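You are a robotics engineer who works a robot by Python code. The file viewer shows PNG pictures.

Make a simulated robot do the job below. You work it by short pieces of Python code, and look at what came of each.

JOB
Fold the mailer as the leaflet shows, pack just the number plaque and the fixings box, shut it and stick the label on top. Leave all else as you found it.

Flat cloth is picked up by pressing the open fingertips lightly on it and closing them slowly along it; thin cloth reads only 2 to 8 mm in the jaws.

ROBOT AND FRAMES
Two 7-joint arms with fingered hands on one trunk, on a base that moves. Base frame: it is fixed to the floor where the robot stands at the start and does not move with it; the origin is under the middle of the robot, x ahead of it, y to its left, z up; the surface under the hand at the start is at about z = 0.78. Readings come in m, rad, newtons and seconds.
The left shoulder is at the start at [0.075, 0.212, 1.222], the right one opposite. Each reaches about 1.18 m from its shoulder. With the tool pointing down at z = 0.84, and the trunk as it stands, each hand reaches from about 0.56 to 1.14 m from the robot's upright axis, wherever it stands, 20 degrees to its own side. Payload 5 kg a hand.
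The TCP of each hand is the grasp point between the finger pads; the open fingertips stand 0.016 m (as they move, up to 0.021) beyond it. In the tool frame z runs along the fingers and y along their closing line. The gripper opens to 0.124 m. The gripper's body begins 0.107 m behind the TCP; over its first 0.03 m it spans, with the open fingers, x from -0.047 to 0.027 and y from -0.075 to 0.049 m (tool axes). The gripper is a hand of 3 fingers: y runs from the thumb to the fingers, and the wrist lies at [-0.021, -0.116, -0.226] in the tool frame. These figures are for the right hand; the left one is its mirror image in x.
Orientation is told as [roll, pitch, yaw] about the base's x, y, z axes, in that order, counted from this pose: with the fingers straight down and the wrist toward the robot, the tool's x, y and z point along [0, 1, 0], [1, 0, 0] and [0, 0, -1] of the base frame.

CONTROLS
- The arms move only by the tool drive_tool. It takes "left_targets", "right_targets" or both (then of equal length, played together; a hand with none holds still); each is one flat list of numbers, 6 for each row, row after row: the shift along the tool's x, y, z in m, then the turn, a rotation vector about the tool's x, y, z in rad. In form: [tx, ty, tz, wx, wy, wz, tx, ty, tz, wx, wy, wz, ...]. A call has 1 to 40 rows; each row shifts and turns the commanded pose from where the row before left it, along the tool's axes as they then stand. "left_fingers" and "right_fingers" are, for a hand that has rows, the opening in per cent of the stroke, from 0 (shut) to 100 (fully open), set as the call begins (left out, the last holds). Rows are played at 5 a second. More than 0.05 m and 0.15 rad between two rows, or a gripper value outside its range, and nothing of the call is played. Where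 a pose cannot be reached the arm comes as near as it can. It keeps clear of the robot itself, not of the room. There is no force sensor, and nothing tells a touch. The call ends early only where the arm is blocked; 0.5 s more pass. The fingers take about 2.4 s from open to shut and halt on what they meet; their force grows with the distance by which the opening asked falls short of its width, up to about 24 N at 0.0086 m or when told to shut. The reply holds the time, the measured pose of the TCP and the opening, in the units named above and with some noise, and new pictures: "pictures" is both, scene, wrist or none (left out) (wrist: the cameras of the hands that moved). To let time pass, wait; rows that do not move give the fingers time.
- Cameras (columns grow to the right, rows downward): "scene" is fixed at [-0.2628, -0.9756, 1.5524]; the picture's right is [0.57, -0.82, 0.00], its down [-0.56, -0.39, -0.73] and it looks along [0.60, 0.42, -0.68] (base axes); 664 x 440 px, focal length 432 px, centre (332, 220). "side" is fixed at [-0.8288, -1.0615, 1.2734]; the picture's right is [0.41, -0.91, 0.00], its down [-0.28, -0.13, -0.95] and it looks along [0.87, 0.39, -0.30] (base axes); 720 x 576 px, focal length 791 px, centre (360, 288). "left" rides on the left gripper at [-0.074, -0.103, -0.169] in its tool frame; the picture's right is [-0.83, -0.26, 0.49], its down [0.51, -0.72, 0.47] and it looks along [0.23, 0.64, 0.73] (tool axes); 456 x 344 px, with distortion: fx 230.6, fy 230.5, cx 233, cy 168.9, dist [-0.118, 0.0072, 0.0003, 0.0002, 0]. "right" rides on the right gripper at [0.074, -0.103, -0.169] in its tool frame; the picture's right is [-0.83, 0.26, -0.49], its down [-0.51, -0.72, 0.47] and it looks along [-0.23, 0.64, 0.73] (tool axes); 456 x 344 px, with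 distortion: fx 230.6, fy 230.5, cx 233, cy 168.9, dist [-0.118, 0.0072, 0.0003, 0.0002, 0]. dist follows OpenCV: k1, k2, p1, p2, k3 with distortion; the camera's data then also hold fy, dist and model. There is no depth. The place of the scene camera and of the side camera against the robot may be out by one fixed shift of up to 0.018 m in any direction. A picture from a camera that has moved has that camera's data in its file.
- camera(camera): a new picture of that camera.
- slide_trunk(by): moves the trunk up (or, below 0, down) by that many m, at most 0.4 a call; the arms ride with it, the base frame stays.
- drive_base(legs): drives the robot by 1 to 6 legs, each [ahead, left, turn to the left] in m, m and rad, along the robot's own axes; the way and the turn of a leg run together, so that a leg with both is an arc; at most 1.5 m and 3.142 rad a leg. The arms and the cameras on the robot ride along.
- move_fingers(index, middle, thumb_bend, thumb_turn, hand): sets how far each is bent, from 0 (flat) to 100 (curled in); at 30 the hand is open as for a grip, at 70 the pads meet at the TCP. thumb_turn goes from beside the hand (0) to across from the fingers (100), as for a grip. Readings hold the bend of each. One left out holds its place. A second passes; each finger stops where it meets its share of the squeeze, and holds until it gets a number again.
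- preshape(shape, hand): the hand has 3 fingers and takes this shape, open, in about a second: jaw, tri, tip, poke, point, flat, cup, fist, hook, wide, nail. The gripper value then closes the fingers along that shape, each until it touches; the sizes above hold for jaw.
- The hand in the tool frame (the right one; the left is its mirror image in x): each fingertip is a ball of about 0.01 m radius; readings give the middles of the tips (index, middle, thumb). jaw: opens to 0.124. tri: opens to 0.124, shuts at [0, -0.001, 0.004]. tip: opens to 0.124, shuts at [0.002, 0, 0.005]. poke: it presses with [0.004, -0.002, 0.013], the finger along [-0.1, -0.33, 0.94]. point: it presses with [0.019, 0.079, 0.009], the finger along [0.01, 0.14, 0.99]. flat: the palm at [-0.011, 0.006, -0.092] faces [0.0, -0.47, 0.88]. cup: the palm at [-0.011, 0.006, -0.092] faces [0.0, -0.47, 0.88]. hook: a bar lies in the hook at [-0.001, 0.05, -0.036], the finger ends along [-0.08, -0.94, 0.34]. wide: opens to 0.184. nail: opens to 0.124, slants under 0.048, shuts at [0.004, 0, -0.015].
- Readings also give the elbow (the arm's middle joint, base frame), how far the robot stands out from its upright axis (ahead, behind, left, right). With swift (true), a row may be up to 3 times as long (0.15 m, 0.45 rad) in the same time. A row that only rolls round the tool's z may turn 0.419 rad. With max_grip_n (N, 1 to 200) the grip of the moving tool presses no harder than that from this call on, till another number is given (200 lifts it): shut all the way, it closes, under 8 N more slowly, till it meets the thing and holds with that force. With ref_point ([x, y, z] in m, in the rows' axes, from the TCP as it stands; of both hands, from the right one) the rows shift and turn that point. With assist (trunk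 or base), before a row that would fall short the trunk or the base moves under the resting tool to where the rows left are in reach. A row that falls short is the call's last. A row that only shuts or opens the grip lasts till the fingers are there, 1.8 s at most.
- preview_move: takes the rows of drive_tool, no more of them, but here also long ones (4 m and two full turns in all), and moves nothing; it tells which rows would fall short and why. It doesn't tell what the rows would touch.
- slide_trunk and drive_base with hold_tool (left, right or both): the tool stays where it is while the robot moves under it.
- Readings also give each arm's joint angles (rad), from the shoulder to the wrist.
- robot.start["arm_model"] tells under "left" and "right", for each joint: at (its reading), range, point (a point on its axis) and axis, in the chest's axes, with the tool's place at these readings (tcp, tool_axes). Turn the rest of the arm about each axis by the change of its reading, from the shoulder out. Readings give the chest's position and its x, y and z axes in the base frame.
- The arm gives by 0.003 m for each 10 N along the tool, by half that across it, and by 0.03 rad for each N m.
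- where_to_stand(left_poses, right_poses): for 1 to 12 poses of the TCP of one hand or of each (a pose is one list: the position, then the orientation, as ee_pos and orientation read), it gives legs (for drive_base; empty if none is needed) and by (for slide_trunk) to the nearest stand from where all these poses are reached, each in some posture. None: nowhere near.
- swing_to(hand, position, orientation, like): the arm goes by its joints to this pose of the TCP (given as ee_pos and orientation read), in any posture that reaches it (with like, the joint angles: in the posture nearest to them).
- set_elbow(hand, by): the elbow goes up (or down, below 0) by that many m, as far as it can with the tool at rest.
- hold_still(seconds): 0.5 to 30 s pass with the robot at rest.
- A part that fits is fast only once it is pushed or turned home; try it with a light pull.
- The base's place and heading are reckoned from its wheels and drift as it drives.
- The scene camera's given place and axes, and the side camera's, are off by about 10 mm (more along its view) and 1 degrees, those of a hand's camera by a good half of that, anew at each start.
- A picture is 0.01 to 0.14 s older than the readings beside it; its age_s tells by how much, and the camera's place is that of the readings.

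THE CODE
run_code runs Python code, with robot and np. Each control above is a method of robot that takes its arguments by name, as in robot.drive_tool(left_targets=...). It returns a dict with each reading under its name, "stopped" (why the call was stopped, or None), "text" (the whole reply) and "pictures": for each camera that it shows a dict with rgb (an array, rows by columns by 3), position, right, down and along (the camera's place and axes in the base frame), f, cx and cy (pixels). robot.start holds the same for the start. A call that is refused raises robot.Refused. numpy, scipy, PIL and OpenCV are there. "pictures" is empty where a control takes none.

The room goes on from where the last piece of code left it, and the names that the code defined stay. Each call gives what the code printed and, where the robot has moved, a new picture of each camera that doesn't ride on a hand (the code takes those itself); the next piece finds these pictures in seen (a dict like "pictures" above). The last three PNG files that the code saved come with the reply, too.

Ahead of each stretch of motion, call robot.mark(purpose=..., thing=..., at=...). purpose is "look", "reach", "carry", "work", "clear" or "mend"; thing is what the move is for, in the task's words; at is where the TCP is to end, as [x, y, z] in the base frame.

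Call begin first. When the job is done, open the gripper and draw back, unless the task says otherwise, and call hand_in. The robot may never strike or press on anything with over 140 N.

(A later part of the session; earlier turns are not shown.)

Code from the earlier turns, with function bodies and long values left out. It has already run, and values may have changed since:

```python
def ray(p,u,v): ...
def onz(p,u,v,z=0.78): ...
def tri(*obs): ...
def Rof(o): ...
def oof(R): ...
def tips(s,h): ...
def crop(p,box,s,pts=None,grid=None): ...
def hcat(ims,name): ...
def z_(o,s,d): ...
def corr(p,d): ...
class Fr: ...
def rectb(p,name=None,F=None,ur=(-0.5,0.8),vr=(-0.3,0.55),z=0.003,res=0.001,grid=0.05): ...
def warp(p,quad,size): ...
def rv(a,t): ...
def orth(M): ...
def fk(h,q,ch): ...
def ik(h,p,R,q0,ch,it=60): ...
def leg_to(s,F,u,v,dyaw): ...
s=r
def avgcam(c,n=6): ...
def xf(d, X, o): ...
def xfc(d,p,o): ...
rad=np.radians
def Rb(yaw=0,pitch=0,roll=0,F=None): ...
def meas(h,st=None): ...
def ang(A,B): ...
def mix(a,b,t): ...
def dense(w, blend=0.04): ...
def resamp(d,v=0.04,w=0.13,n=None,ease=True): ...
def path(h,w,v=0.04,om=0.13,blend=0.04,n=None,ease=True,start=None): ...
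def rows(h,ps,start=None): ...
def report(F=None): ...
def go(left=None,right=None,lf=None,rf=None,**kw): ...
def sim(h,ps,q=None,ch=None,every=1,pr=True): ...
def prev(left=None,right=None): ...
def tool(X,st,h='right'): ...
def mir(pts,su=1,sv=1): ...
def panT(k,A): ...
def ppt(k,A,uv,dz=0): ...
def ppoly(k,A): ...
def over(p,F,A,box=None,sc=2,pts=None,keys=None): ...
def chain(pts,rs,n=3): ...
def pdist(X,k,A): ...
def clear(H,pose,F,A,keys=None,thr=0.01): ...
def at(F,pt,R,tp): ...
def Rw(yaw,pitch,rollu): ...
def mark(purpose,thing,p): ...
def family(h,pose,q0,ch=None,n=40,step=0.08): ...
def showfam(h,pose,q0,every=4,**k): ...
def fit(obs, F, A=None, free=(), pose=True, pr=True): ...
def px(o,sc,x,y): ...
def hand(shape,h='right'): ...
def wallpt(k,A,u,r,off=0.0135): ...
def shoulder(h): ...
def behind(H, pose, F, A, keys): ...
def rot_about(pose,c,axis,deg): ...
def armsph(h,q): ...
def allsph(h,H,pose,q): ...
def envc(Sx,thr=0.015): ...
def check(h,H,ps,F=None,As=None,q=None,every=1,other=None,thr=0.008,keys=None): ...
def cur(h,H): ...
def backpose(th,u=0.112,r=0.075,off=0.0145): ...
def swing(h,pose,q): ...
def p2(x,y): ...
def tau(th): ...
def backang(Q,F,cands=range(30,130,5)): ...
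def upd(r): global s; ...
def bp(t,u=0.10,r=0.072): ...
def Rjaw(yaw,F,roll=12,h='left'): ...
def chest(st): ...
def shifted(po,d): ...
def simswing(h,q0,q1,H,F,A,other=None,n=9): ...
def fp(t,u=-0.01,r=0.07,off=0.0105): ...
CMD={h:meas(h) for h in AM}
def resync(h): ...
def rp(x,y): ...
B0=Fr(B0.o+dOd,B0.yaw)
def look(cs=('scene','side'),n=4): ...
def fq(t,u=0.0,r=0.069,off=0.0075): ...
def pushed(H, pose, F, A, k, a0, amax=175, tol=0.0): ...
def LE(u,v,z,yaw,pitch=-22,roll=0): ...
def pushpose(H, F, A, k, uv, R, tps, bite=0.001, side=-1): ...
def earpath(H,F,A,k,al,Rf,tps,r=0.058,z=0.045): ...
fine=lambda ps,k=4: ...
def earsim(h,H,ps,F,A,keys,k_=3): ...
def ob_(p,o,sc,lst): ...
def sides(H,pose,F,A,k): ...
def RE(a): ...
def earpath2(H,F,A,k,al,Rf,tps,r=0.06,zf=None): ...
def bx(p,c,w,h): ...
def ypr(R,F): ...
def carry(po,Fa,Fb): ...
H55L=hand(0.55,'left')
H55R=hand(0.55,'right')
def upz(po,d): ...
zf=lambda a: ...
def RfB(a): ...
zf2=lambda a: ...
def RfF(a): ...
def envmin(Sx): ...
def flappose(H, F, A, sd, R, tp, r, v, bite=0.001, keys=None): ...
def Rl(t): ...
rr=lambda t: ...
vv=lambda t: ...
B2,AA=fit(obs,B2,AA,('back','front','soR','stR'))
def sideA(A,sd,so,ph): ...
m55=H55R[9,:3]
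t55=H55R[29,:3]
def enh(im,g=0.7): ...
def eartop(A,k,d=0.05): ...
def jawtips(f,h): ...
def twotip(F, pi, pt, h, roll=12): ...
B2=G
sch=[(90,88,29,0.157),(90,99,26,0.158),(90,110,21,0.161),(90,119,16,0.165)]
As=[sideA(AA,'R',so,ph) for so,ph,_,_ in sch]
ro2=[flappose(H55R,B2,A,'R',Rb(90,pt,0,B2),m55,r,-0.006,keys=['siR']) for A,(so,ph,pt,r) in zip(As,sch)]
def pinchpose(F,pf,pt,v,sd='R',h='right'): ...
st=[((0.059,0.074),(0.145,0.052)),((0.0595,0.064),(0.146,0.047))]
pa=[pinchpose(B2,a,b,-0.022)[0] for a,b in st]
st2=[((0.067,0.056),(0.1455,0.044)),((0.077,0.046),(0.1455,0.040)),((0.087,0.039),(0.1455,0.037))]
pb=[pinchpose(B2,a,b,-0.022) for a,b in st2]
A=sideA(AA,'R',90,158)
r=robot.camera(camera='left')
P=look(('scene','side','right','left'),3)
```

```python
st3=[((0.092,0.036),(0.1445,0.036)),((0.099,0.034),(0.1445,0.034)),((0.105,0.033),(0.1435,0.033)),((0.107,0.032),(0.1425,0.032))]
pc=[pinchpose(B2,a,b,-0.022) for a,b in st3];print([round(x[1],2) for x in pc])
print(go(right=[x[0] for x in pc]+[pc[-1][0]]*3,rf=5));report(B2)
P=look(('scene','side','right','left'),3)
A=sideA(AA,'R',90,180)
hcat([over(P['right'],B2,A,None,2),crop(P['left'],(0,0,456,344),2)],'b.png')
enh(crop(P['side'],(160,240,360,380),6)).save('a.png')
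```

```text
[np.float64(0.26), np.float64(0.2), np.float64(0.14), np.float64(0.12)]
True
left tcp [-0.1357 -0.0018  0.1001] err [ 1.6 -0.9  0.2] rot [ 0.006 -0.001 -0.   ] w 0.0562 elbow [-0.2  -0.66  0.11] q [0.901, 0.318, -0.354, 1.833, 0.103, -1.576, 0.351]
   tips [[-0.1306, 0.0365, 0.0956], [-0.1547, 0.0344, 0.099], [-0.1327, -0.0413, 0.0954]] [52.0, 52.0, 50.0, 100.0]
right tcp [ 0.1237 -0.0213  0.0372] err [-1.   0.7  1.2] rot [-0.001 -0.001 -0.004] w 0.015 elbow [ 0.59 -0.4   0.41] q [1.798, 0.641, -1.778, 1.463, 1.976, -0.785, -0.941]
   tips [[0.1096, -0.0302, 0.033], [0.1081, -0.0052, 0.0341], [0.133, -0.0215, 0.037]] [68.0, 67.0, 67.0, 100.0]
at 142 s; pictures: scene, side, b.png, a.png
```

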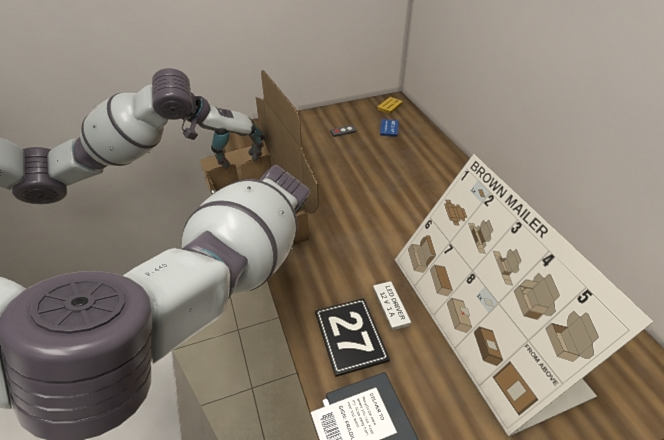

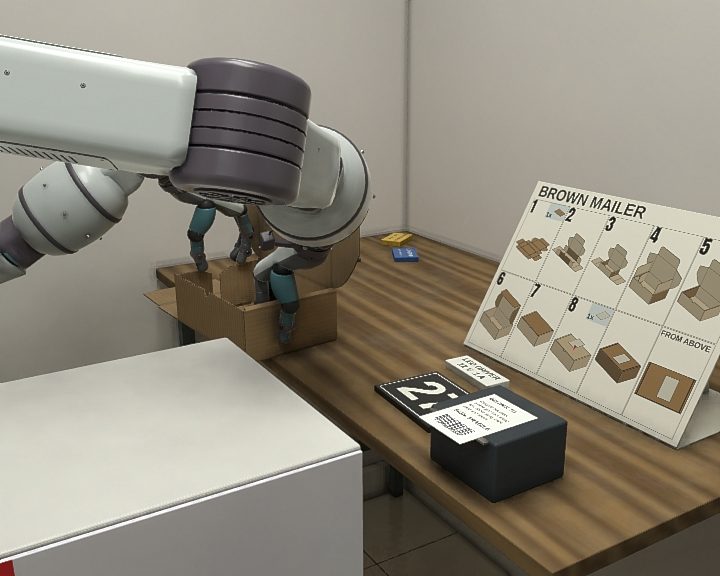

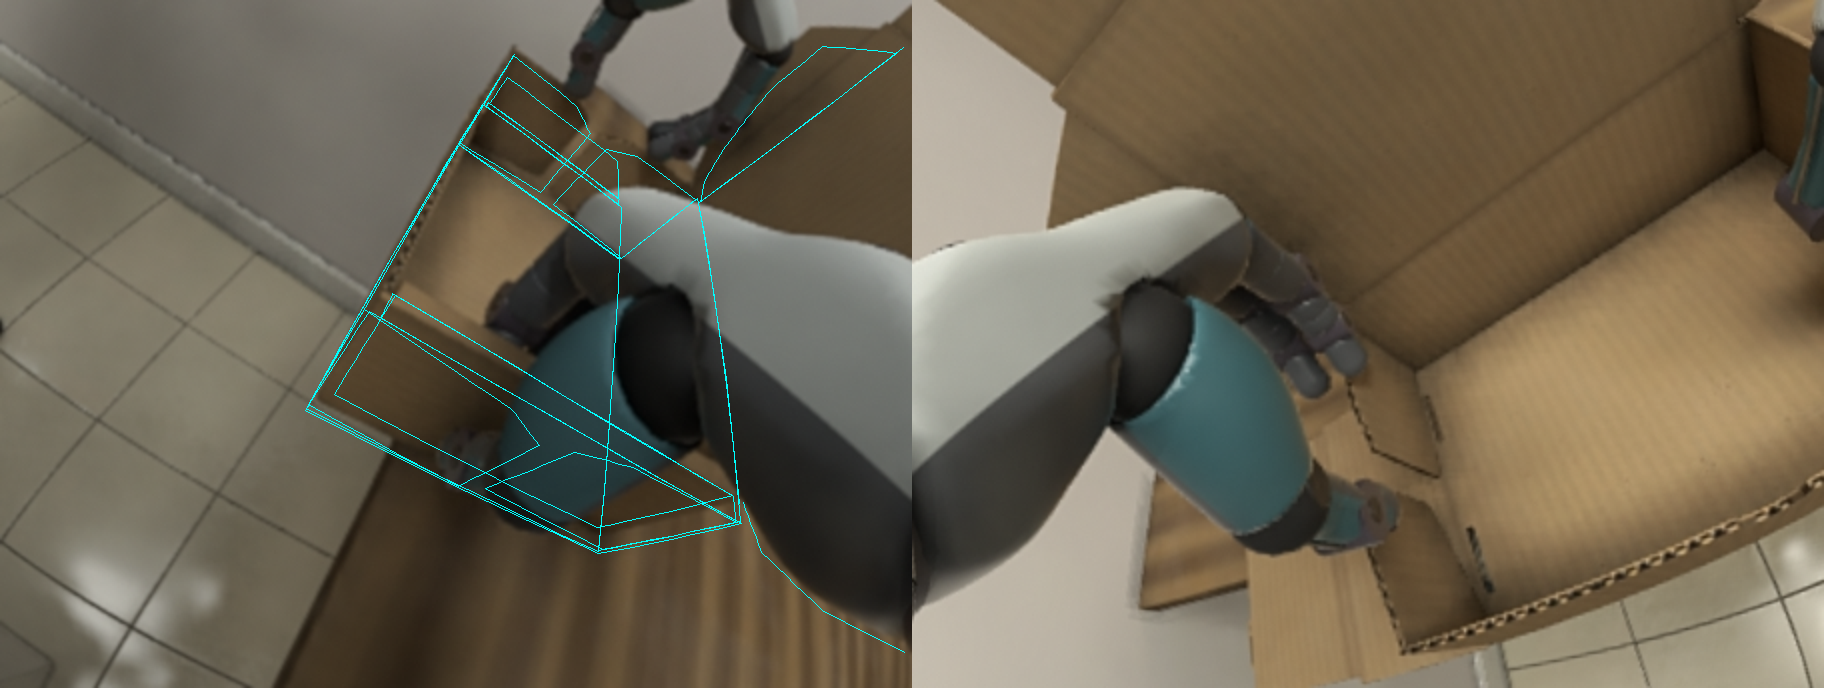

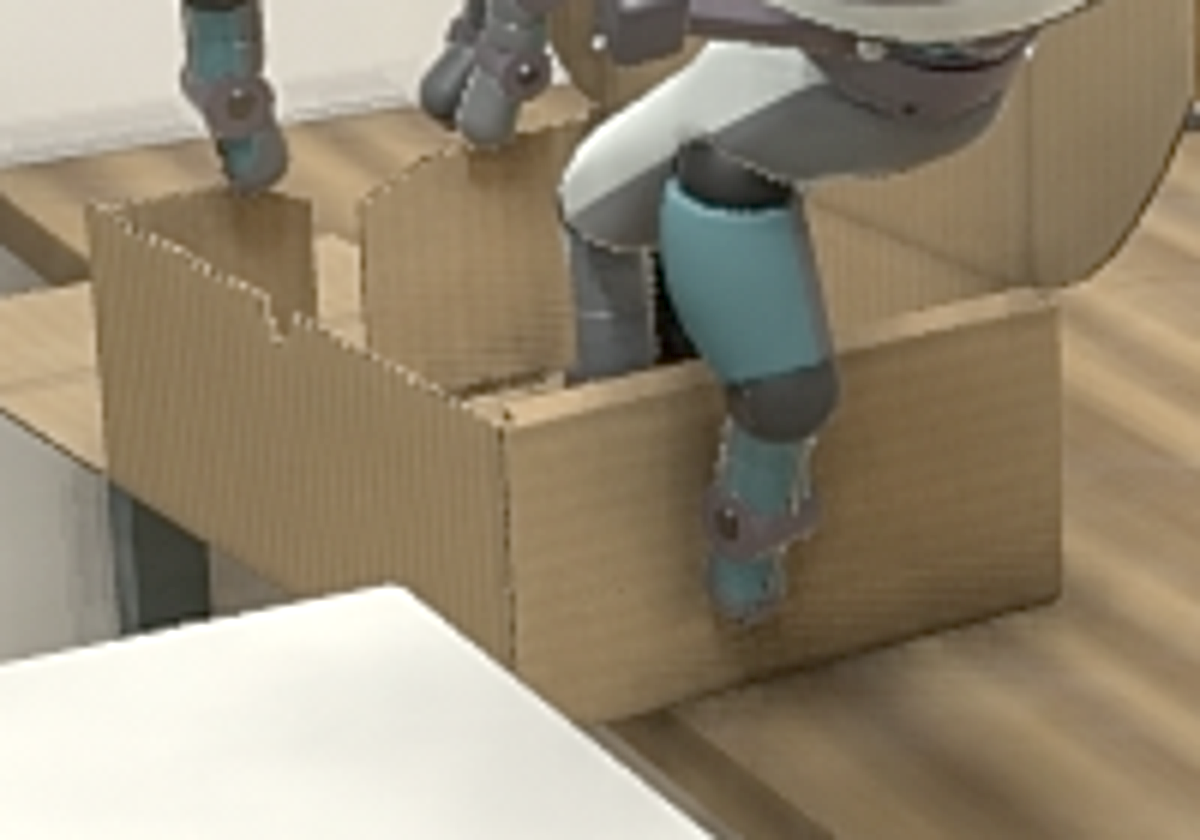

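```python
obs=ob_(P['side'],(160,240),6,[('base',(0.134,0.088),1060,597),('soR',(0.22,-0.088),510,425),('soR',(0.22,0.088),1058,300),('front',(-0.13,-0.174),93,205),('base',(-0.131,-0.089),110,475)])
obs+=ob_(P['left'],(0,0),2,[('base',(-0.131,0.088),1420-912,370),('front',(-0.13,-0.174),1405-912,650),('back',(-0.13,0.175),1350-912,300),('ebL',(-0.211,0.091),1440-912,476),('ebL',(-0.211,0.157),1376-912,450),('base',(0.118,0.088),1765-912,148)])
obs+=ob_(P['right'],(0,0),2,[('base',(0.134,-0.088),313,400),('front',(-0.13,-0.174),515,46)])
G,A=fit(obs,B2,sideA(AA,'R',90,180),('back','front','ebL'))
B2=G;AA=dict(A);AA['efL']=80;AA['ebR']=AA['efR']=90
report(B2)
B3=Fr(B0.w([0.172,-0.142,0]),B0.yaw+rad(4))
rt=carry(CMD['right'],B2,B3)
pr=[CMD['right']]*3+path('right',[upz(mix(CMD['right'],rt,0.5),0.001),rt],v=0.025,om=0.05)
m55L=H55L[9,:3];i55L=H55L[19,:3];t55L=H55L[29,:3]
for yw,pt in [(-30,40),(-40,40),(-50,40),(-40,30),(-20,45)]:
    R=Rb(yw,pt,0,B3);po=at(B3,(-0.300,-0.062,-0.03),R,m55L)
    pl=path('left',[upz(CMD['left'],0.04),shifted(po,B3.d([-0.04,-0.04,0.07])),po])
    q=sim('left',pl,pr=False);print(yw,pt,q.round(2),B0.l(fk('left',q,chest(s))[2][3]).round(2),envc(allsph('left',H55L,po,q),0.06),clear(H55L,po,B3,AA))
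```

```text
res [[1.3, 0.6], [-2.1, 0.9], [0.1, 1.0], [0.7, 0.3], [0.4, -0.2], [-0.8, -2.5], [1.0, 0.2], [-5.3, 4.8], [0.0, -0.9], [-0.3, -0.2], [-1.9, 1.9], [-3.1, 0.1], [-0.3, 2.1]] 
frame [ 0.0209 -0.1599  0.    ] yaw 4.37 {'back': 92.2, 'front': 90.4, 'ebR': 91.3, 'efL': 85.0, 'ebL': 83.9, 'soL': 0.0, 'lid': -1.7, 'efR': 87.7, 'soR': 90.0, 'stR': 90.0, 'siR': 90.0}
left tcp [-0.1281  0.0019  0.1001] err [ 1.6 -0.9  0.2] rot [ 0.006 -0.001 -0.   ] w 0.0562 elbow [-0.2  -0.66  0.11] q [0.901, 0.318, -0.354, 1.833, 0.103, -1.576, 0.351]
   tips [[-0.1228, 0.0402, 0.0956], [-0.1468, 0.0384, 0.099], [-0.1255, -0.0375, 0.0954]] [52.0, 52.0, 50.0, 100.0]
right tcp [ 0.131  -0.0196  0.0372] err [-1.   0.7  1.2] rot [-0.001 -0.001 -0.004] w 0.015 elbow [ 0.59 -0.4   0.41] q [1.798, 0.641, -1.778, 1.463, 1.976, -0.785, -0.941]
   tips [[0.1169, -0.0284, 0.033], [0.1156, -0.0034, 0.0341], [0.1403, -0.0199, 0.037]] [68.0, 67.0, 67.0, 100.0]
-30 40 [ 0.64  0.95 -0.82  1.74  1.23  0.11 -0.37] [-0.42 -0.84  0.21] {'table': (26, 9), 'wallL': (-33, 54)} {'siL': (-11, 5, 'out')}
-40 40 [ 0.42  0.63 -0.23  1.65  1.85 -0.54 -1.32] [-0.31 -0.88  0.1 ] {'table': (26, 9)} {'siL': (-11, 5, 'out')}
-50 40 [ 0.49  0.56 -0.14  1.53  1.86 -0.84 -1.42] [-0.29 -0.85  0.09] {'table': (26, 9)} {'siL': (-11, 5, 'out')}
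-40 30 [ 0.45  0.64 -0.23  1.72  1.45 -0.63 -0.91] [-0.32 -0.87  0.11] {'table': (23, 6)} {'siL': (-12, 5, 'out')}
-20 45 [ 0.34  0.63 -0.36  1.77  0.51 -0.02  0.05] [-0.31 -0.91  0.1 ] {'table': (26, 9)} {'siL': (-11, 5, 'out')}
at 142 s; pictures: none, as the robot has not moved
```

```python
RL0=Rb(-55,38,0,B3)
preL=at(B3,(-0.345,-0.085,0.02),RL0,m55L)
pl=path('left',[upz(CMD['left'],0.05),at(B3,(-0.335,-0.06,0.09),Rb(-42,18,0,B3),m55L),preL],v=0.03,blend=0.04)
n=max(len(pl),len(pr));pl+=[pl[-1]]*(n-len(pl));pr+=[pr[-1]]*(n-len(pr));print(n)
HS=hand(0.1)
qr=check('right',HS,pr,every=3)
q=np.array(s['left_joint angles'])
for i in range(n):
    t=np.linalg.norm(pr[i][0]-pr[0][0])/np.linalg.norm(pr[-1][0]-pr[0][0]);Fi=Fr(B2.o+(B3.o-B2.o)*t,B2.yaw+(B3.yaw-B2.yaw)*t)
    q=check('left',H55L,[pl[i]],Fi,AA,q=q,other=allsph('right',HS,pr[i],qr[i]))[-1]
prev(pl,pr)
```

```text
13
0  m0.79 q [ 1.8  0.6 -1.8  1.5  2.  -0.8 -0.9] el [ 0.59 -0.4   0.41] {}
3  m0.79 q [ 1.8  0.7 -1.8  1.5  2.  -0.8 -1. ] el [ 0.6  -0.41  0.41] {}
6  m0.81 q [ 1.8  0.8 -1.8  1.5  2.  -0.8 -1.1] el [ 0.64 -0.43  0.41] {}
9  m0.79 q [ 1.8  0.8 -1.7  1.4  2.1 -0.9 -1.2] el [ 0.67 -0.45  0.41] {}
12  m0.79 q [ 1.8  0.8 -1.7  1.4  2.1 -0.9 -1.2] el [ 0.67 -0.45  0.41] {}
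0  m0.40 q [ 0.9  0.3 -0.4  1.8  0.1 -1.6  0.3] el [-0.2  -0.65  0.11] {}
0  m0.39 q [ 0.9  0.3 -0.3  1.9  0.2 -1.6  0.3] el [-0.21 -0.65  0.12] {}
0  m0.47 q [ 0.9  0.4 -0.3  1.9  0.3 -1.5  0.2] el [-0.23 -0.68  0.11] {}
0  m0.56 q [ 0.8  0.4 -0.2  2.   0.4 -1.4  0.1] el [-0.25 -0.7   0.11] {}
0  m0.55 q [ 0.8  0.5 -0.2  2.   0.6 -1.4  0. ] el [-0.27 -0.73  0.11] {}
0  m0.55 q [ 0.7  0.5 -0.2  2.   0.7 -1.3 -0.1] el [-0.29 -0.76  0.11] {}
0  m0.56 q [ 0.7  0.6 -0.1  1.9  0.9 -1.2 -0.2] el [-0.31 -0.78  0.11] {}
0  m0.59 q [ 0.6  0.6 -0.1  1.9  1.  -1.1 -0.4] el [-0.32 -0.81  0.12] {}
0  m0.64 q [ 0.6  0.6 -0.1  1.9  1.2 -1.1 -0.6] el [-0.32 -0.83  0.12] {}
0  m0.71 q [ 0.5  0.6 -0.   1.8  1.4 -1.  -0.8] el [-0.32 -0.84  0.11] {}
0  m0.80 q [ 0.5  0.6  0.   1.7  1.6 -1.  -1.1] el [-0.31 -0.85  0.1 ] {}
0  m0.89 q [ 0.5  0.6  0.   1.6  1.7 -1.1 -1.2] el [-0.29 -0.85  0.09] {}
0  m0.90 q [ 0.5  0.5  0.1  1.6  1.8 -1.1 -1.3] el [-0.29 -0.85  0.09] {}
every row is in reach
left fingertips at the last pose, as now bent (base frame): [[0.272, -0.125, 0.797], [0.296, -0.124, 0.797], [0.275, -0.063, 0.751]]
right fingertips at the last pose, as now bent (base frame): [[0.113, -0.558, 0.812], [0.136, -0.569, 0.813], [0.109, -0.583, 0.815]]
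at 142 s; pictures: scene, side
```

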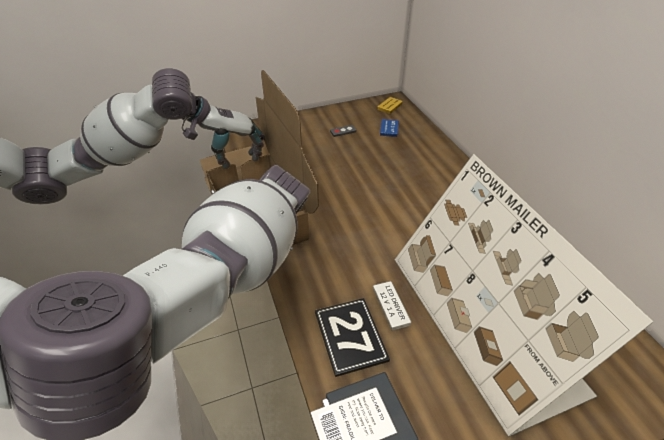

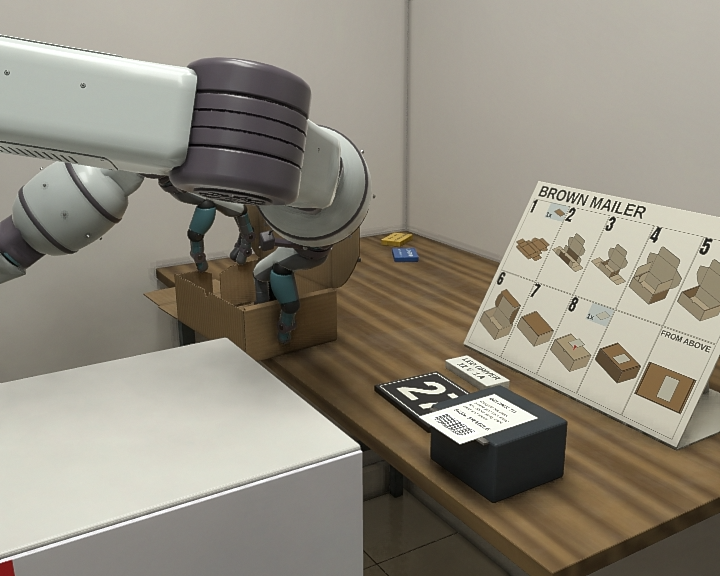

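```python
mark('carry','mailer',rt[0])
print(go(left=pl,right=pr))
mark('clear','right side wall of the mailer',upz(rt,0.02)[0])
print(go(right=[rt,rt,upz(rt,0.004),upz(rt,0.012)],left=[preL]*4,rf=36,lf=55));report(B3)
P=look(('scene','side','right','left'),3)
A=dict(AA,front=84,back=84)
c=B3.w([0,0,0.1])
hcat([over(P['scene'],B3,A,bx(P['scene'],c,130,140),3),over(P['side'],B3,A,bx(P['side'],c,160,150),3)],'a.png')
hcat([over(P['right'],B3,A,None,2),over(P['left'],B3,A,None,2)],'b.png')
```

```text
True
True
left tcp [-0.368  -0.1191 -0.0004] err [-1.2  0.7  2.8] rot [ 0.004 -0.004  0.003] w 0.0659 elbow [-0.28 -0.85  0.09] q [0.483, 0.524, 0.068, 1.585, 1.745, -1.121, -1.312]
   tips [[-0.3314, -0.1045, 0.0225], [-0.3469, -0.0847, 0.0228], [-0.3951, -0.1377, -0.0299]] [48.0, 48.0, 50.0, 100.0]
right tcp [ 0.1308 -0.0196  0.0469] err [-1.2  0.7 -1.1] rot [-0.002 -0.001  0.002] w 0.0476 elbow [ 0.68 -0.45  0.42] q [1.773, 0.85, -1.721, 1.45, 2.07, -0.913, -1.175]
   tips [[0.0984, -0.027, 0.0409], [0.0964, -0.0043, 0.0411], [0.1632, -0.0193, 0.0445]] [55.0, 54.0, 55.0, 100.0]
at 148 s; pictures: scene, side, a.png, b.png
```

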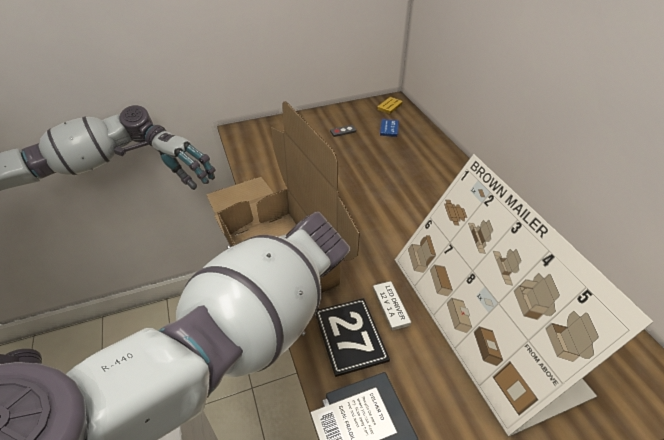

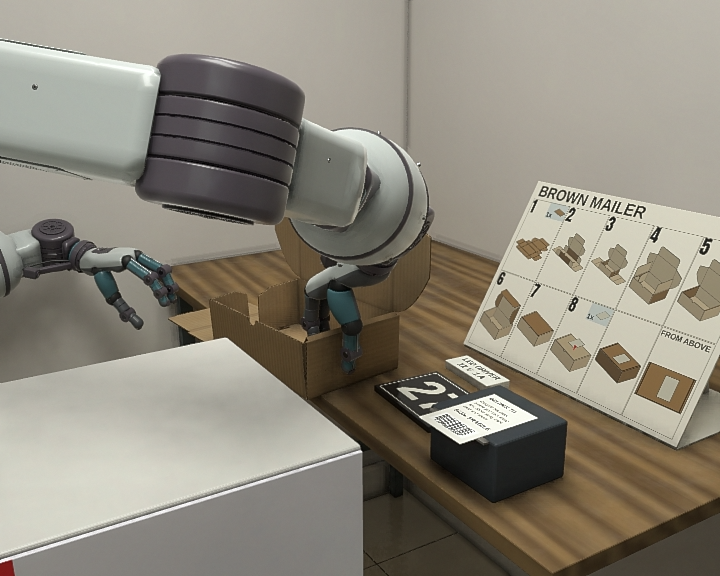

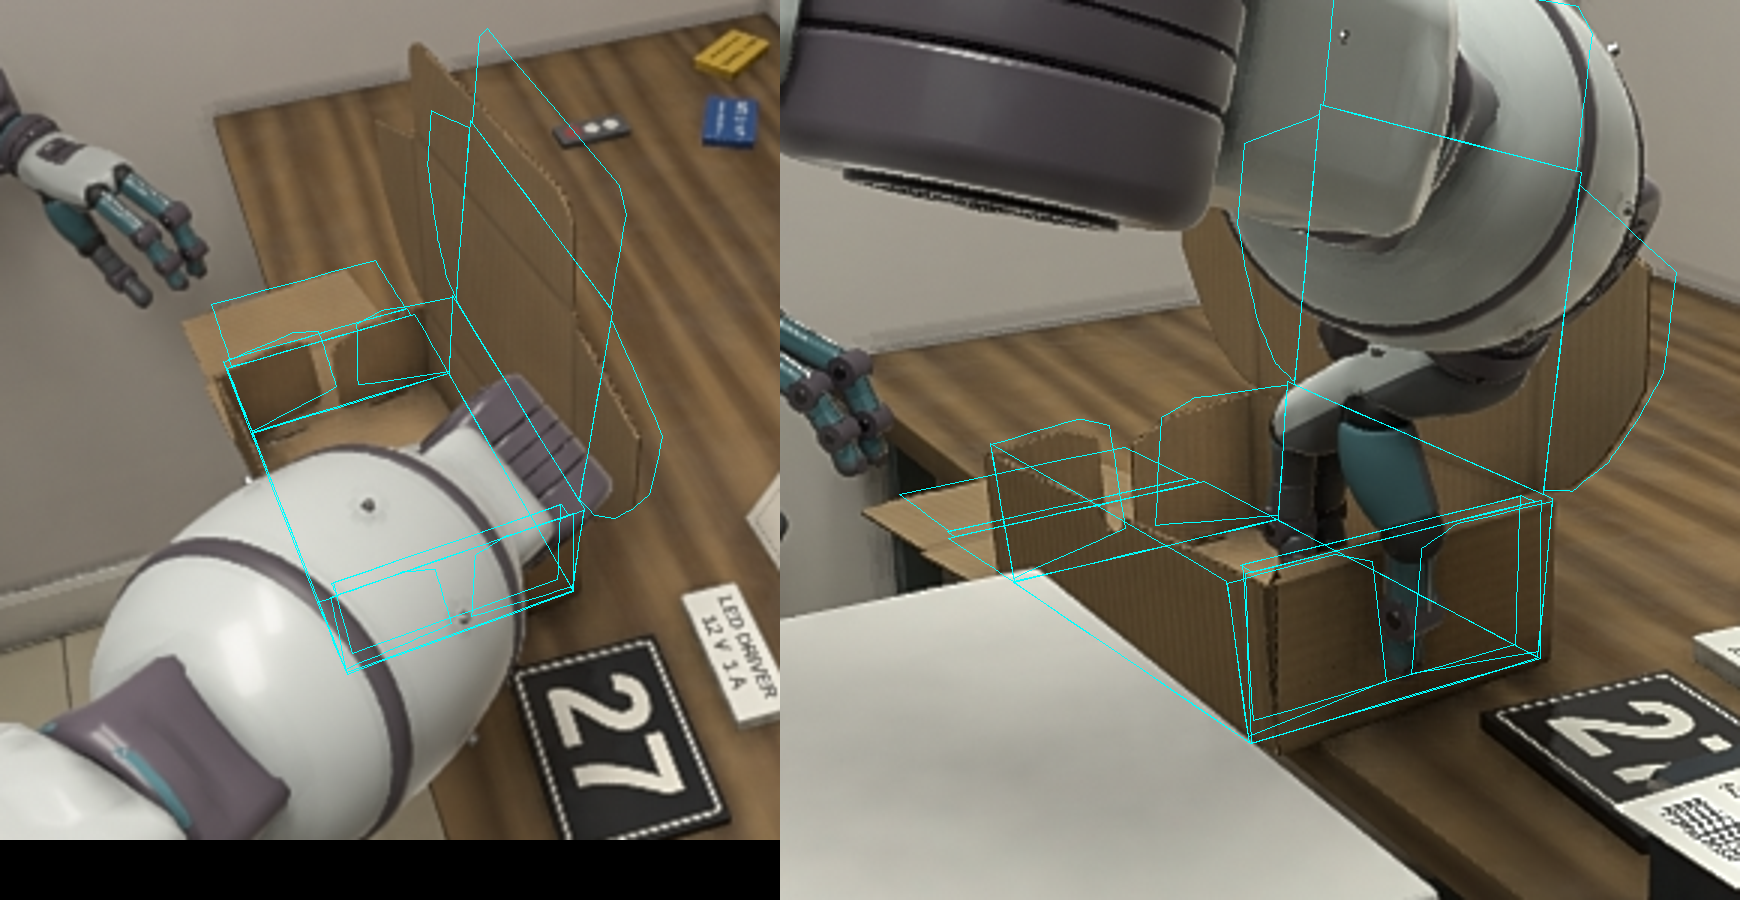

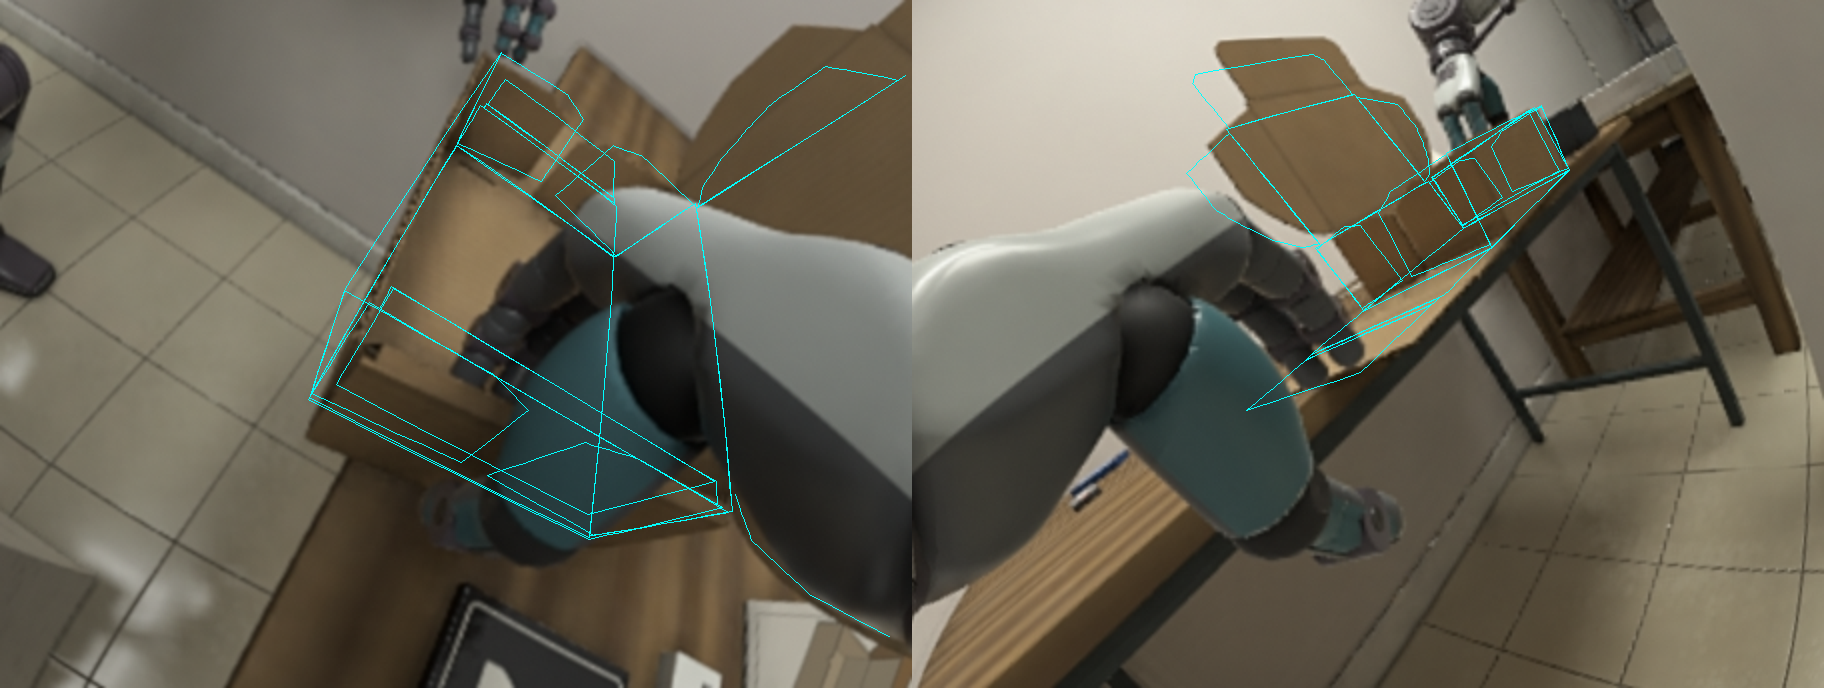

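```python
P=look(('scene','side','right','left'),6)
enh(crop(P['right'],(140,130,280,250),8)).save('a.png')
enh(crop(P['side'],(160,270,420,410),5)).save('b.png')
enh(crop(P['scene'],(195,90,365,300),5)).save('c.png')
```

```text
at 148 s; pictures: a.png, b.png, c.png
```

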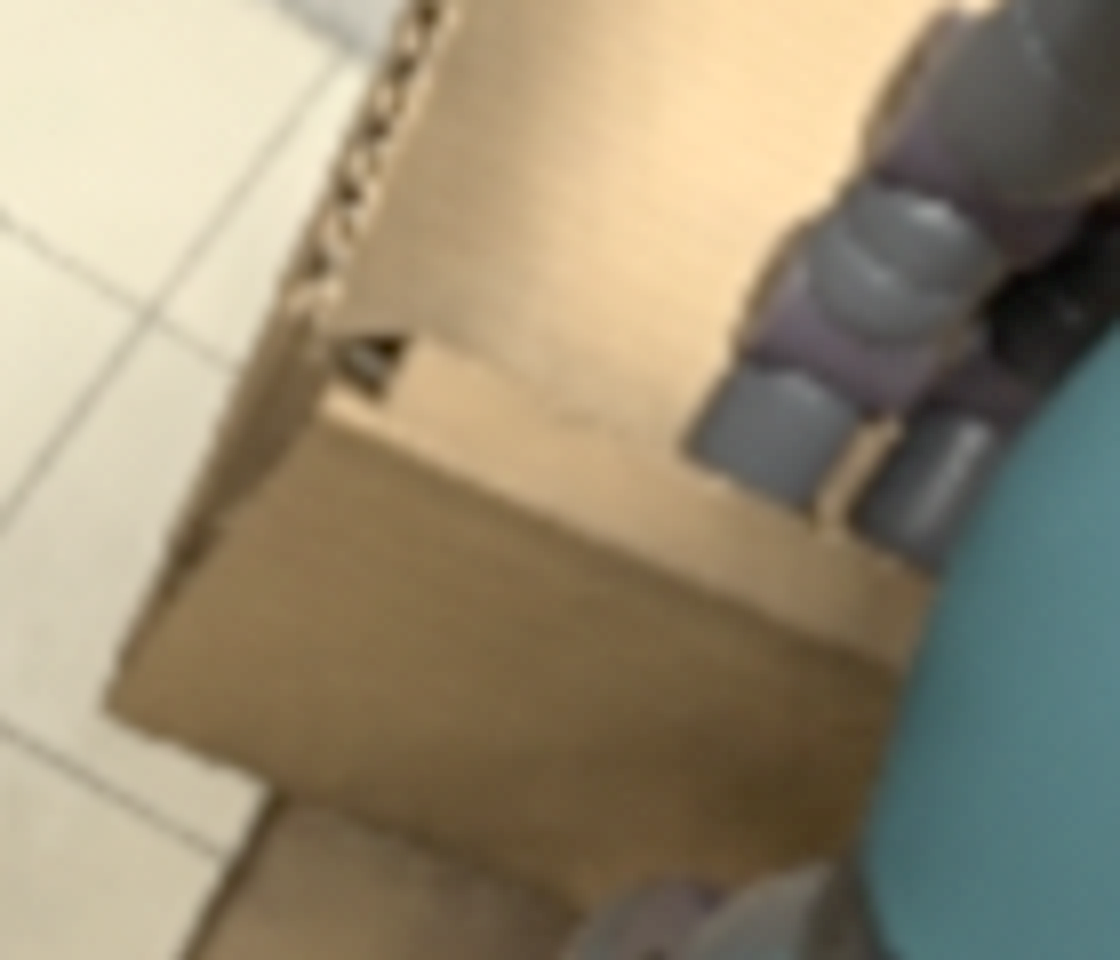

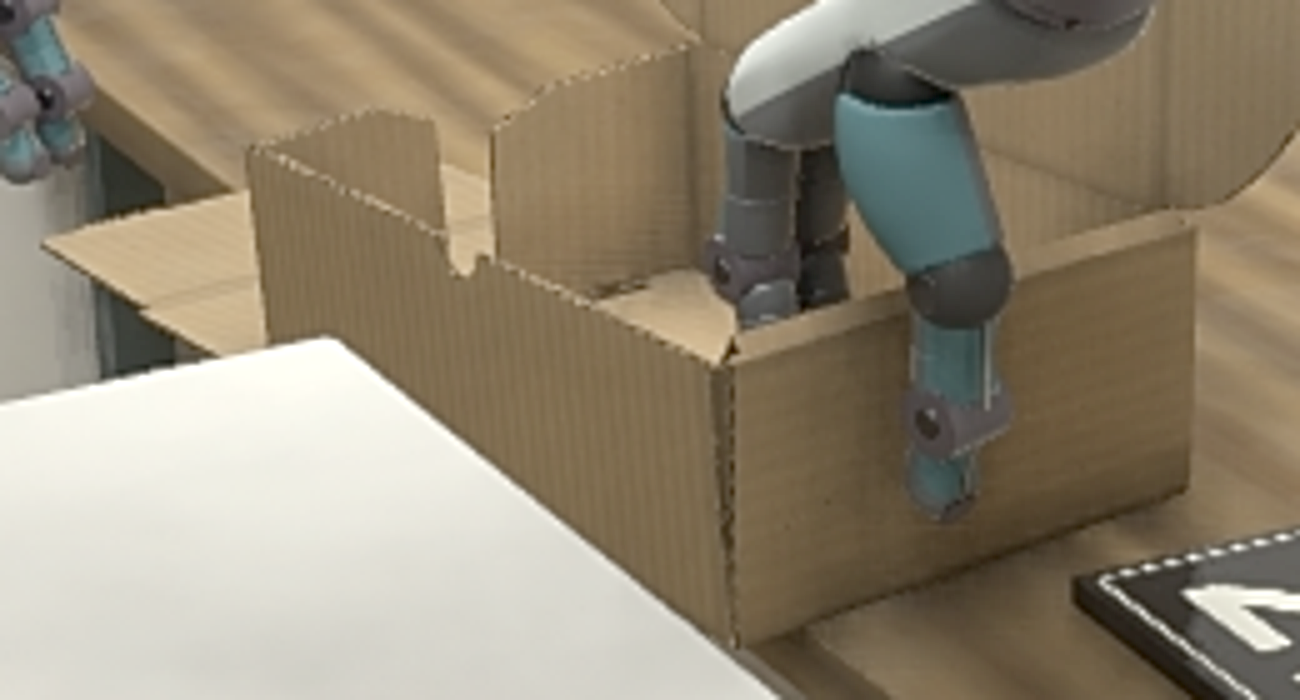

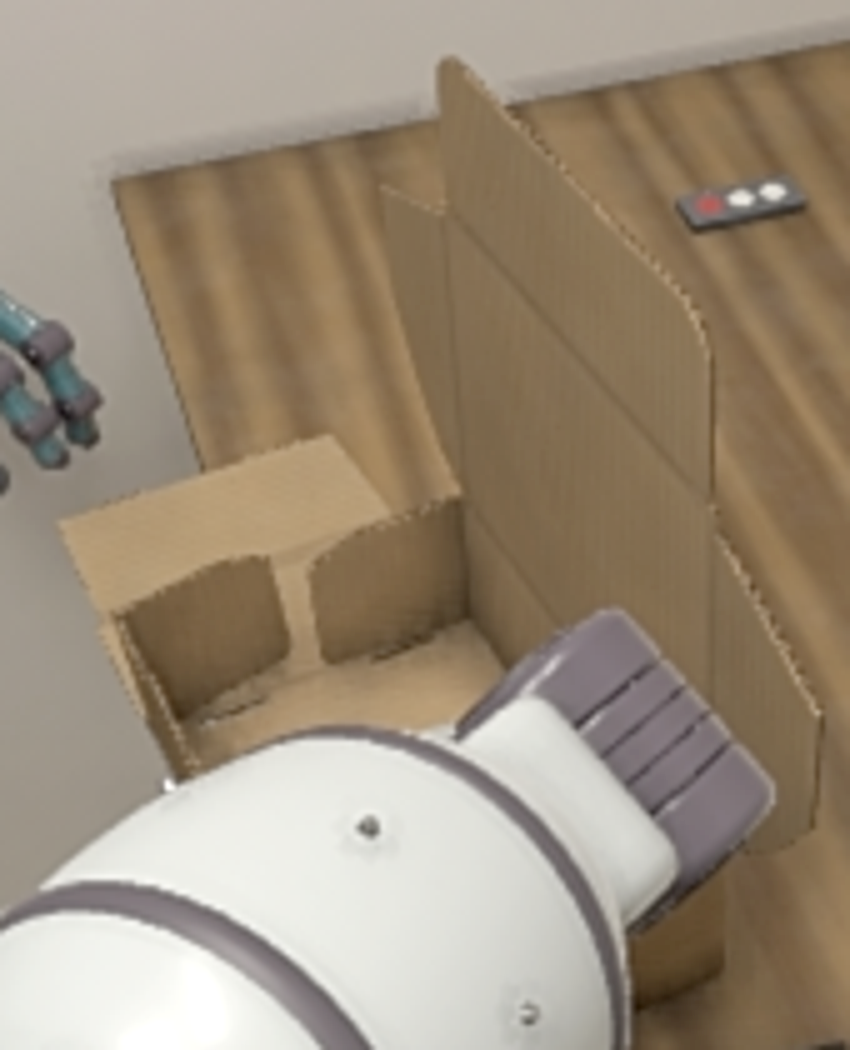

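```python
obs=ob_(P['side'],(160,270),5,[('base',(0.134,0.088),1188,490),('base',(0.134,-0.088),737,648),('soR',(0.22,-0.088),733,360),('soR',(0.22,0.088),1194,222),('front',(-0.13,-0.174),252,150),('front',(0.13,-0.174),718,365),('siL',(-0.313,-0.08),43,243),('soL',(-0.22,-0.088),140,314),('back',(-0.13,0.175),697,42)])
obs+=ob_(P['scene'],(195,90),5,[('siL',(-0.313,-0.08),59,523),('siL',(-0.313,0.08),332,434),('base',(-0.131,0.088),470,620),('back',(-0.13,0.175),462,497),('front',(-0.13,-0.174),117,615),('base',(0.134,0.088),724,972),('lid',(0.122,0.343),712,505),('lid',(-0.122,0.343),446,210),('efL',(-0.211,-0.091),291,652),('ebL',(-0.211,0.091),322,665)])
obs+=ob_(P['right'],(140,130),8,[('base',(0.134,-0.088),105,705),('soR',(0.22,-0.088),335,388),('front',(0.13,-0.174),305,305)])
G,A=fit(obs,B3,dict(AA,front=88,back=88),('back','front','soR','efL','ebL','lid'))
B3=G;AA=dict(A);report(B3)
print(clear(hand(0.36),meas('right'),B3,AA,thr=0.03))
```

```text
res [[0.5, -0.9], [0.4, -0.6], [0.5, 0.4], [0.7, 0.4], [-0.9, -0.9], [-1.2, 0.1], [-0.0, -0.3], [0.9, -0.1], [-0.9, -0.8], [0.0, 0.3], [-0.5, 0.4], [1.0, -0.3], [0.2, -1.1], [-0.7, -0.2], [0.1, -0.4], [0.7, 2.7], [-0.5, -0.7], [-0.4, 0.5], [1.2, -0.4], [-1.0, -0.4], [-0.2, -0.6], [0.3, 1.0]] 
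frame [ 0.1805 -0.1466  0.    ] yaw 8.77 {'back': 89.8, 'front': 87.5, 'ebR': 90.0, 'efL': 78.0, 'ebL': 86.9, 'soL': 0.0, 'lid': -0.4, 'efR': 90.0, 'soR': 87.3, 'stR': 90.0, 'siR': 90.0}
left tcp [-0.3843 -0.0822 -0.0004] err [-1.2  0.8  2.8] rot [ 0.004 -0.005  0.003] w 0.0659 elbow [-0.28 -0.85  0.09] q [0.483, 0.524, 0.068, 1.585, 1.745, -1.121, -1.312]
   tips [[-0.3466, -0.0707, 0.0225], [-0.3604, -0.0497, 0.0228], [-0.4128, -0.0984, -0.0299]] [48.0, 48.0, 50.0, 100.0]
right tcp [ 0.1211 -0.0245  0.0469] err [-1.2  0.8 -1.1] rot [-0.002 -0.     0.002] w 0.0476 elbow [ 0.68 -0.45  0.42] q [1.773, 0.85, -1.721, 1.45, 2.07, -0.913, -1.175]
   tips [[0.0881, -0.0292, 0.0409], [0.088, -0.0064, 0.0411], [0.1533, -0.0269, 0.0445]] [55.0, 54.0, 55.0, 100.0]
{'base': (28, 9, 'in'), 'efR': (8, 26, 'out'), 'ebR': (29, 26, 'out'), 'soR': (3, 26, 'out'), 'stR': (7, 25, 'in'), 'siR': (17, 26, 'in')}
at 148 s; pictures: none, as the robot has not moved
```

```python
AA.update(soR=90,stR=90,siR=90)
Rp=Rb(90-4.5,-1,0,B3)
pinR=at(B3,(0.1265,-0.0245,0.034),Rp,(0,0,0.004))
qR,_=ik('right',*pinR,np.array(s['right_joint angles']),chest(s),100)
OR=np.vstack([allsph('right',hand(0.12),pinR,qR),cur('right',hand(0.36))])
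res=[];qL=np.array([0.95,0.3,-0.5,1.7,0.8,-1.4,-0.3])
for vv_ in (-0.074,0.06):
 for f in (0.55,0.2):
  H=hand(f,'left')
  for yw in (-10,-30,-50,-70,-90):
    for pt in (0,15,30):
      for rl in (5,15,25):
        R=Rb(yw,pt,rl,B3);po=at(B3,(0.1225,vv_,0.1045),R,H[19,:3])
        qq,e=ik('left',*po,qL,chest(s),100)
        Sx=allsph('left',H,po,qq);dd=np.linalg.norm(Sx[:,None,:3]-OR[None,:,:3],axis=2)-Sx[:,3:4]-OR[None,:,3]
        cl=clear(H[[i for i in range(len(H)) if i not in (17,18,19)]],po,B3,AA,keys=['front','lid','back','stR','soR','lfL','efL','ebL'],thr=0.05)
        res.append((round(dd.min()*1000),vv_,f,yw,pt,rl,min([(v[0],k) for k,v in cl.items()]),round(e,3),qq.round(1).tolist()))
for r in sorted(res,reverse=True)[:14]: print(r)
print()
for r in sorted([r for r in res if r[3]<=-70],reverse=True)[:10]: print(r)
```

```text
(26, 0.06, 0.55, -90, 30, 5, (-42, 'lfL'), np.float64(0.0), [1.2, 0.0, -0.5, 1.1, 1.4, -1.2, -1.3])
(26, 0.06, 0.55, -90, 15, 5, (-27, 'lid'), np.float64(0.0), [1.3, 0.0, -0.6, 1.1, 1.2, -1.3, -1.1])
(25, 0.06, 0.55, -90, 0, 5, (-18, 'lid'), np.float64(0.0), [1.4, -0.0, -0.7, 1.1, 1.0, -1.4, -0.9])
(25, 0.06, 0.2, -90, 30, 5, (-41, 'lid'), np.float64(0.0), [1.2, 0.0, -0.5, 1.1, 1.4, -1.2, -1.2])
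(25, 0.06, 0.2, -90, 15, 5, (-26, 'lid'), np.float64(0.0), [1.3, -0.0, -0.6, 1.1, 1.2, -1.3, -1.0])
(23, 0.06, 0.55, -70, 0, 5, (-7, 'lid'), np.float64(0.0), [1.3, 0.0, -0.7, 1.3, 0.8, -1.3, -0.5])
(23, 0.06, 0.2, -90, 0, 5, (-18, 'lid'), np.float64(0.0), [1.4, -0.0, -0.7, 1.0, 1.0, -1.4, -0.9])
(19, 0.06, 0.55, -70, 15, 5, (-6, 'lid'), np.float64(0.0), [1.1, 0.1, -0.6, 1.4, 0.9, -1.1, -0.6])
(19, 0.06, 0.2, -70, 15, 5, (-7, 'lid'), np.float64(0.0), [1.2, 0.0, -0.6, 1.3, 0.9, -1.1, -0.6])
(18, 0.06, 0.2, -70, 30, 5, (-5, 'lid'), np.float64(0.0), [1.0, 0.0, -0.5, 1.4, 1.0, -0.9, -0.8])
(18, 0.06, 0.2, -70, 0, 5, (-8, 'lid'), np.float64(0.0), [1.3, -0.0, -0.7, 1.2, 0.8, -1.3, -0.5])
(16, -0.074, 0.55, -10, 30, 25, (15, 'stR'), np.float64(0.0), [0.7, -0.2, -0.9, 1.7, -1.0, -1.4, 0.6])
(15, 0.06, 0.55, -90, 30, 15, (-5, 'lid'), np.float64(0.0), [1.1, 0.1, -0.5, 1.2, 1.3, -1.0, -1.2])
(15, 0.06, 0.55, -90, 15, 15, (-5, 'lid'), np.float64(0.0), [1.2, 0.1, -0.6, 1.3, 1.1, -1.1, -1.0])

(26, 0.06, 0.55, -90, 30, 5, (-42, 'lfL'), np.float64(0.0), [1.2, 0.0, -0.5, 1.1, 1.4, -1.2, -1.3])
(26, 0.06, 0.55, -90, 15, 5, (-27, 'lid'), np.float64(0.0), [1.3, 0.0, -0.6, 1.1, 1.2, -1.3, -1.1])
(25, 0.06, 0.55, -90, 0, 5, (-18, 'lid'), np.float64(0.0), [1.4, -0.0, -0.7, 1.1, 1.0, -1.4, -0.9])
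(25, 0.06, 0.2, -90, 30, 5, (-41, 'lid'), np.float64(0.0), [1.2, 0.0, -0.5, 1.1, 1.4, -1.2, -1.2])
(25, 0.06, 0.2, -90, 15, 5, (-26, 'lid'), np.float64(0.0), [1.3, -0.0, -0.6, 1.1, 1.2, -1.3, -1.0])
(23, 0.06, 0.55, -70, 0, 5, (-7, 'lid'), np.float64(0.0), [1.3, 0.0, -0.7, 1.3, 0.8, -1.3, -0.5])
(23, 0.06, 0.2, -90, 0, 5, (-18, 'lid'), np.float64(0.0), [1.4, -0.0, -0.7, 1.0, 1.0, -1.4, -0.9])
(19, 0.06, 0.55, -70, 15, 5, (-6, 'lid'), np.float64(0.0), [1.1, 0.1, -0.6, 1.4, 0.9, -1.1, -0.6])
(19, 0.06, 0.2, -70, 15, 5, (-7, 'lid'), np.float64(0.0), [1.2, 0.0, -0.6, 1.3, 0.9, -1.1, -0.6])
(18, 0.06, 0.2, -70, 30, 5, (-5, 'lid'), np.float64(0.0), [1.0, 0.0, -0.5, 1.4, 1.0, -0.9, -0.8])
at 148 s; pictures: none, as the robot has not moved
```

```python
res=[]
for vv_ in (0.04,0.048,0.056,-0.074,-0.08):
 for f in (0.55,):
  H=hand(f,'left')
  for yw in ((-60,-68,-76,-84) if vv_>0 else (-25,-40,-55,-70)):
    for pt in (5,15,25,35):
      for rl in (8,14,20,28):
        R=Rb(yw,pt,rl,B3);po=at(B3,(0.1235,vv_,0.1045),R,H[19,:3])
        qq,e=ik('left',*po,qL,chest(s),100)
        Sx=allsph('left',H,po,qq);dd=np.linalg.norm(Sx[:,None,:3]-OR[None,:,:3],axis=2)-Sx[:,3:4]-OR[None,:,3]
        cl=clear(H[[i for i in range(len(H)) if i not in (16,17,18,19)]],po,B3,AA,keys=['front','lid','back','lfL','efL','ebL'],thr=0.08)
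        m=min([(v[0],k) for k,v in cl.items()])
        res.append((min(round(dd.min()*1000),m[0]),round(dd.min()*1000),np.unravel_index(dd.argmin(),dd.shape)[0],vv_,yw,pt,rl,m,qq.round(1).tolist(),B0.l(fk('left',qq,chest(s))[2][3]).round(2).tolist()))
for r in sorted([r for r in res if r[3]>0],reverse=True)[:8]: print(r)
print()
for r in sorted([r for r in res if r[3]<0],reverse=True)[:8]: print(r)
```

```text
(6, 10, np.int64(12), 0.048, -84, 5, 8, (6, 'lid'), [1.3, 0.0, -0.7, 1.3, 1.0, -1.3, -0.8], [-0.08, -0.5, 0.2])
(6, 9, np.int64(12), 0.048, -84, 25, 8, (6, 'lid'), [1.1, 0.1, -0.5, 1.3, 1.2, -1.1, -1.0], [-0.09, -0.55, 0.15])
(6, 8, np.int64(12), 0.048, -76, 5, 8, (6, 'lid'), [1.2, 0.0, -0.7, 1.3, 0.8, -1.3, -0.6], [-0.08, -0.52, 0.19])
(6, 8, np.int64(12), 0.048, -84, 15, 8, (6, 'lid'), [1.2, 0.1, -0.6, 1.3, 1.1, -1.2, -0.9], [-0.09, -0.53, 0.17])
(6, 6, np.int64(12), 0.048, -84, 35, 8, (6, 'lid'), [1.1, 0.1, -0.5, 1.2, 1.4, -1.0, -1.2], [-0.09, -0.57, 0.13])
(6, 6, np.int64(11), 0.048, -68, 5, 8, (6, 'lid'), [1.2, 0.0, -0.7, 1.4, 0.7, -1.3, -0.5], [-0.08, -0.53, 0.17])
(5, 5, np.int64(12), 0.048, -76, 15, 8, (7, 'lid'), [1.1, 0.1, -0.6, 1.4, 0.9, -1.1, -0.7], [-0.09, -0.54, 0.16])
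(4, 4, np.int64(12), 0.048, -76, 25, 8, (7, 'lid'), [1.1, 0.1, -0.6, 1.4, 1.1, -1.0, -0.8], [-0.09, -0.57, 0.13])

(19, 21, np.int64(9), -0.08, -25, 35, 28, (19, 'front'), [0.5, -0.1, -0.8, 1.8, -1.0, -1.1, 0.5], [0.05, -0.78, 0.03])
(18, 18, np.int64(9), -0.08, -25, 35, 20, (19, 'front'), [0.5, -0.1, -0.8, 1.9, -0.8, -1.0, 0.4], [0.05, -0.8, 0.03])
(17, 17, np.int64(6), -0.08, -25, 35, 14, (18, 'front'), [0.5, -0.1, -0.7, 1.9, -0.7, -0.9, 0.4], [0.04, -0.81, 0.03])
(16, 16, np.int64(6), -0.08, -25, 25, 28, (21, 'front'), [0.7, -0.1, -0.9, 1.8, -0.7, -1.3, 0.4], [0.02, -0.71, 0.05])
(15, 15, np.int64(9), -0.074, -25, 35, 28, (23, 'front'), [0.6, -0.1, -0.8, 1.8, -1.0, -1.1, 0.5], [0.05, -0.78, 0.03])
(15, 15, np.int64(9), -0.08, -40, 35, 28, (23, 'front'), [0.5, -0.1, -0.7, 1.9, -0.6, -0.8, 0.2], [0.01, -0.8, 0.02])
(15, 15, np.int64(6), -0.08, -25, 35, 8, (18, 'front'), [0.5, -0.1, -0.7, 1.9, -0.5, -0.9, 0.3], [0.04, -0.81, 0.03])
(15, 15, np.int64(6), -0.08, -25, 25, 20, (20, 'front'), [0.7, -0.1, -0.9, 1.9, -0.6, -1.3, 0.4], [0.01, -0.73, 0.04])
at 148 s; pictures: none, as the robot has not moved
```

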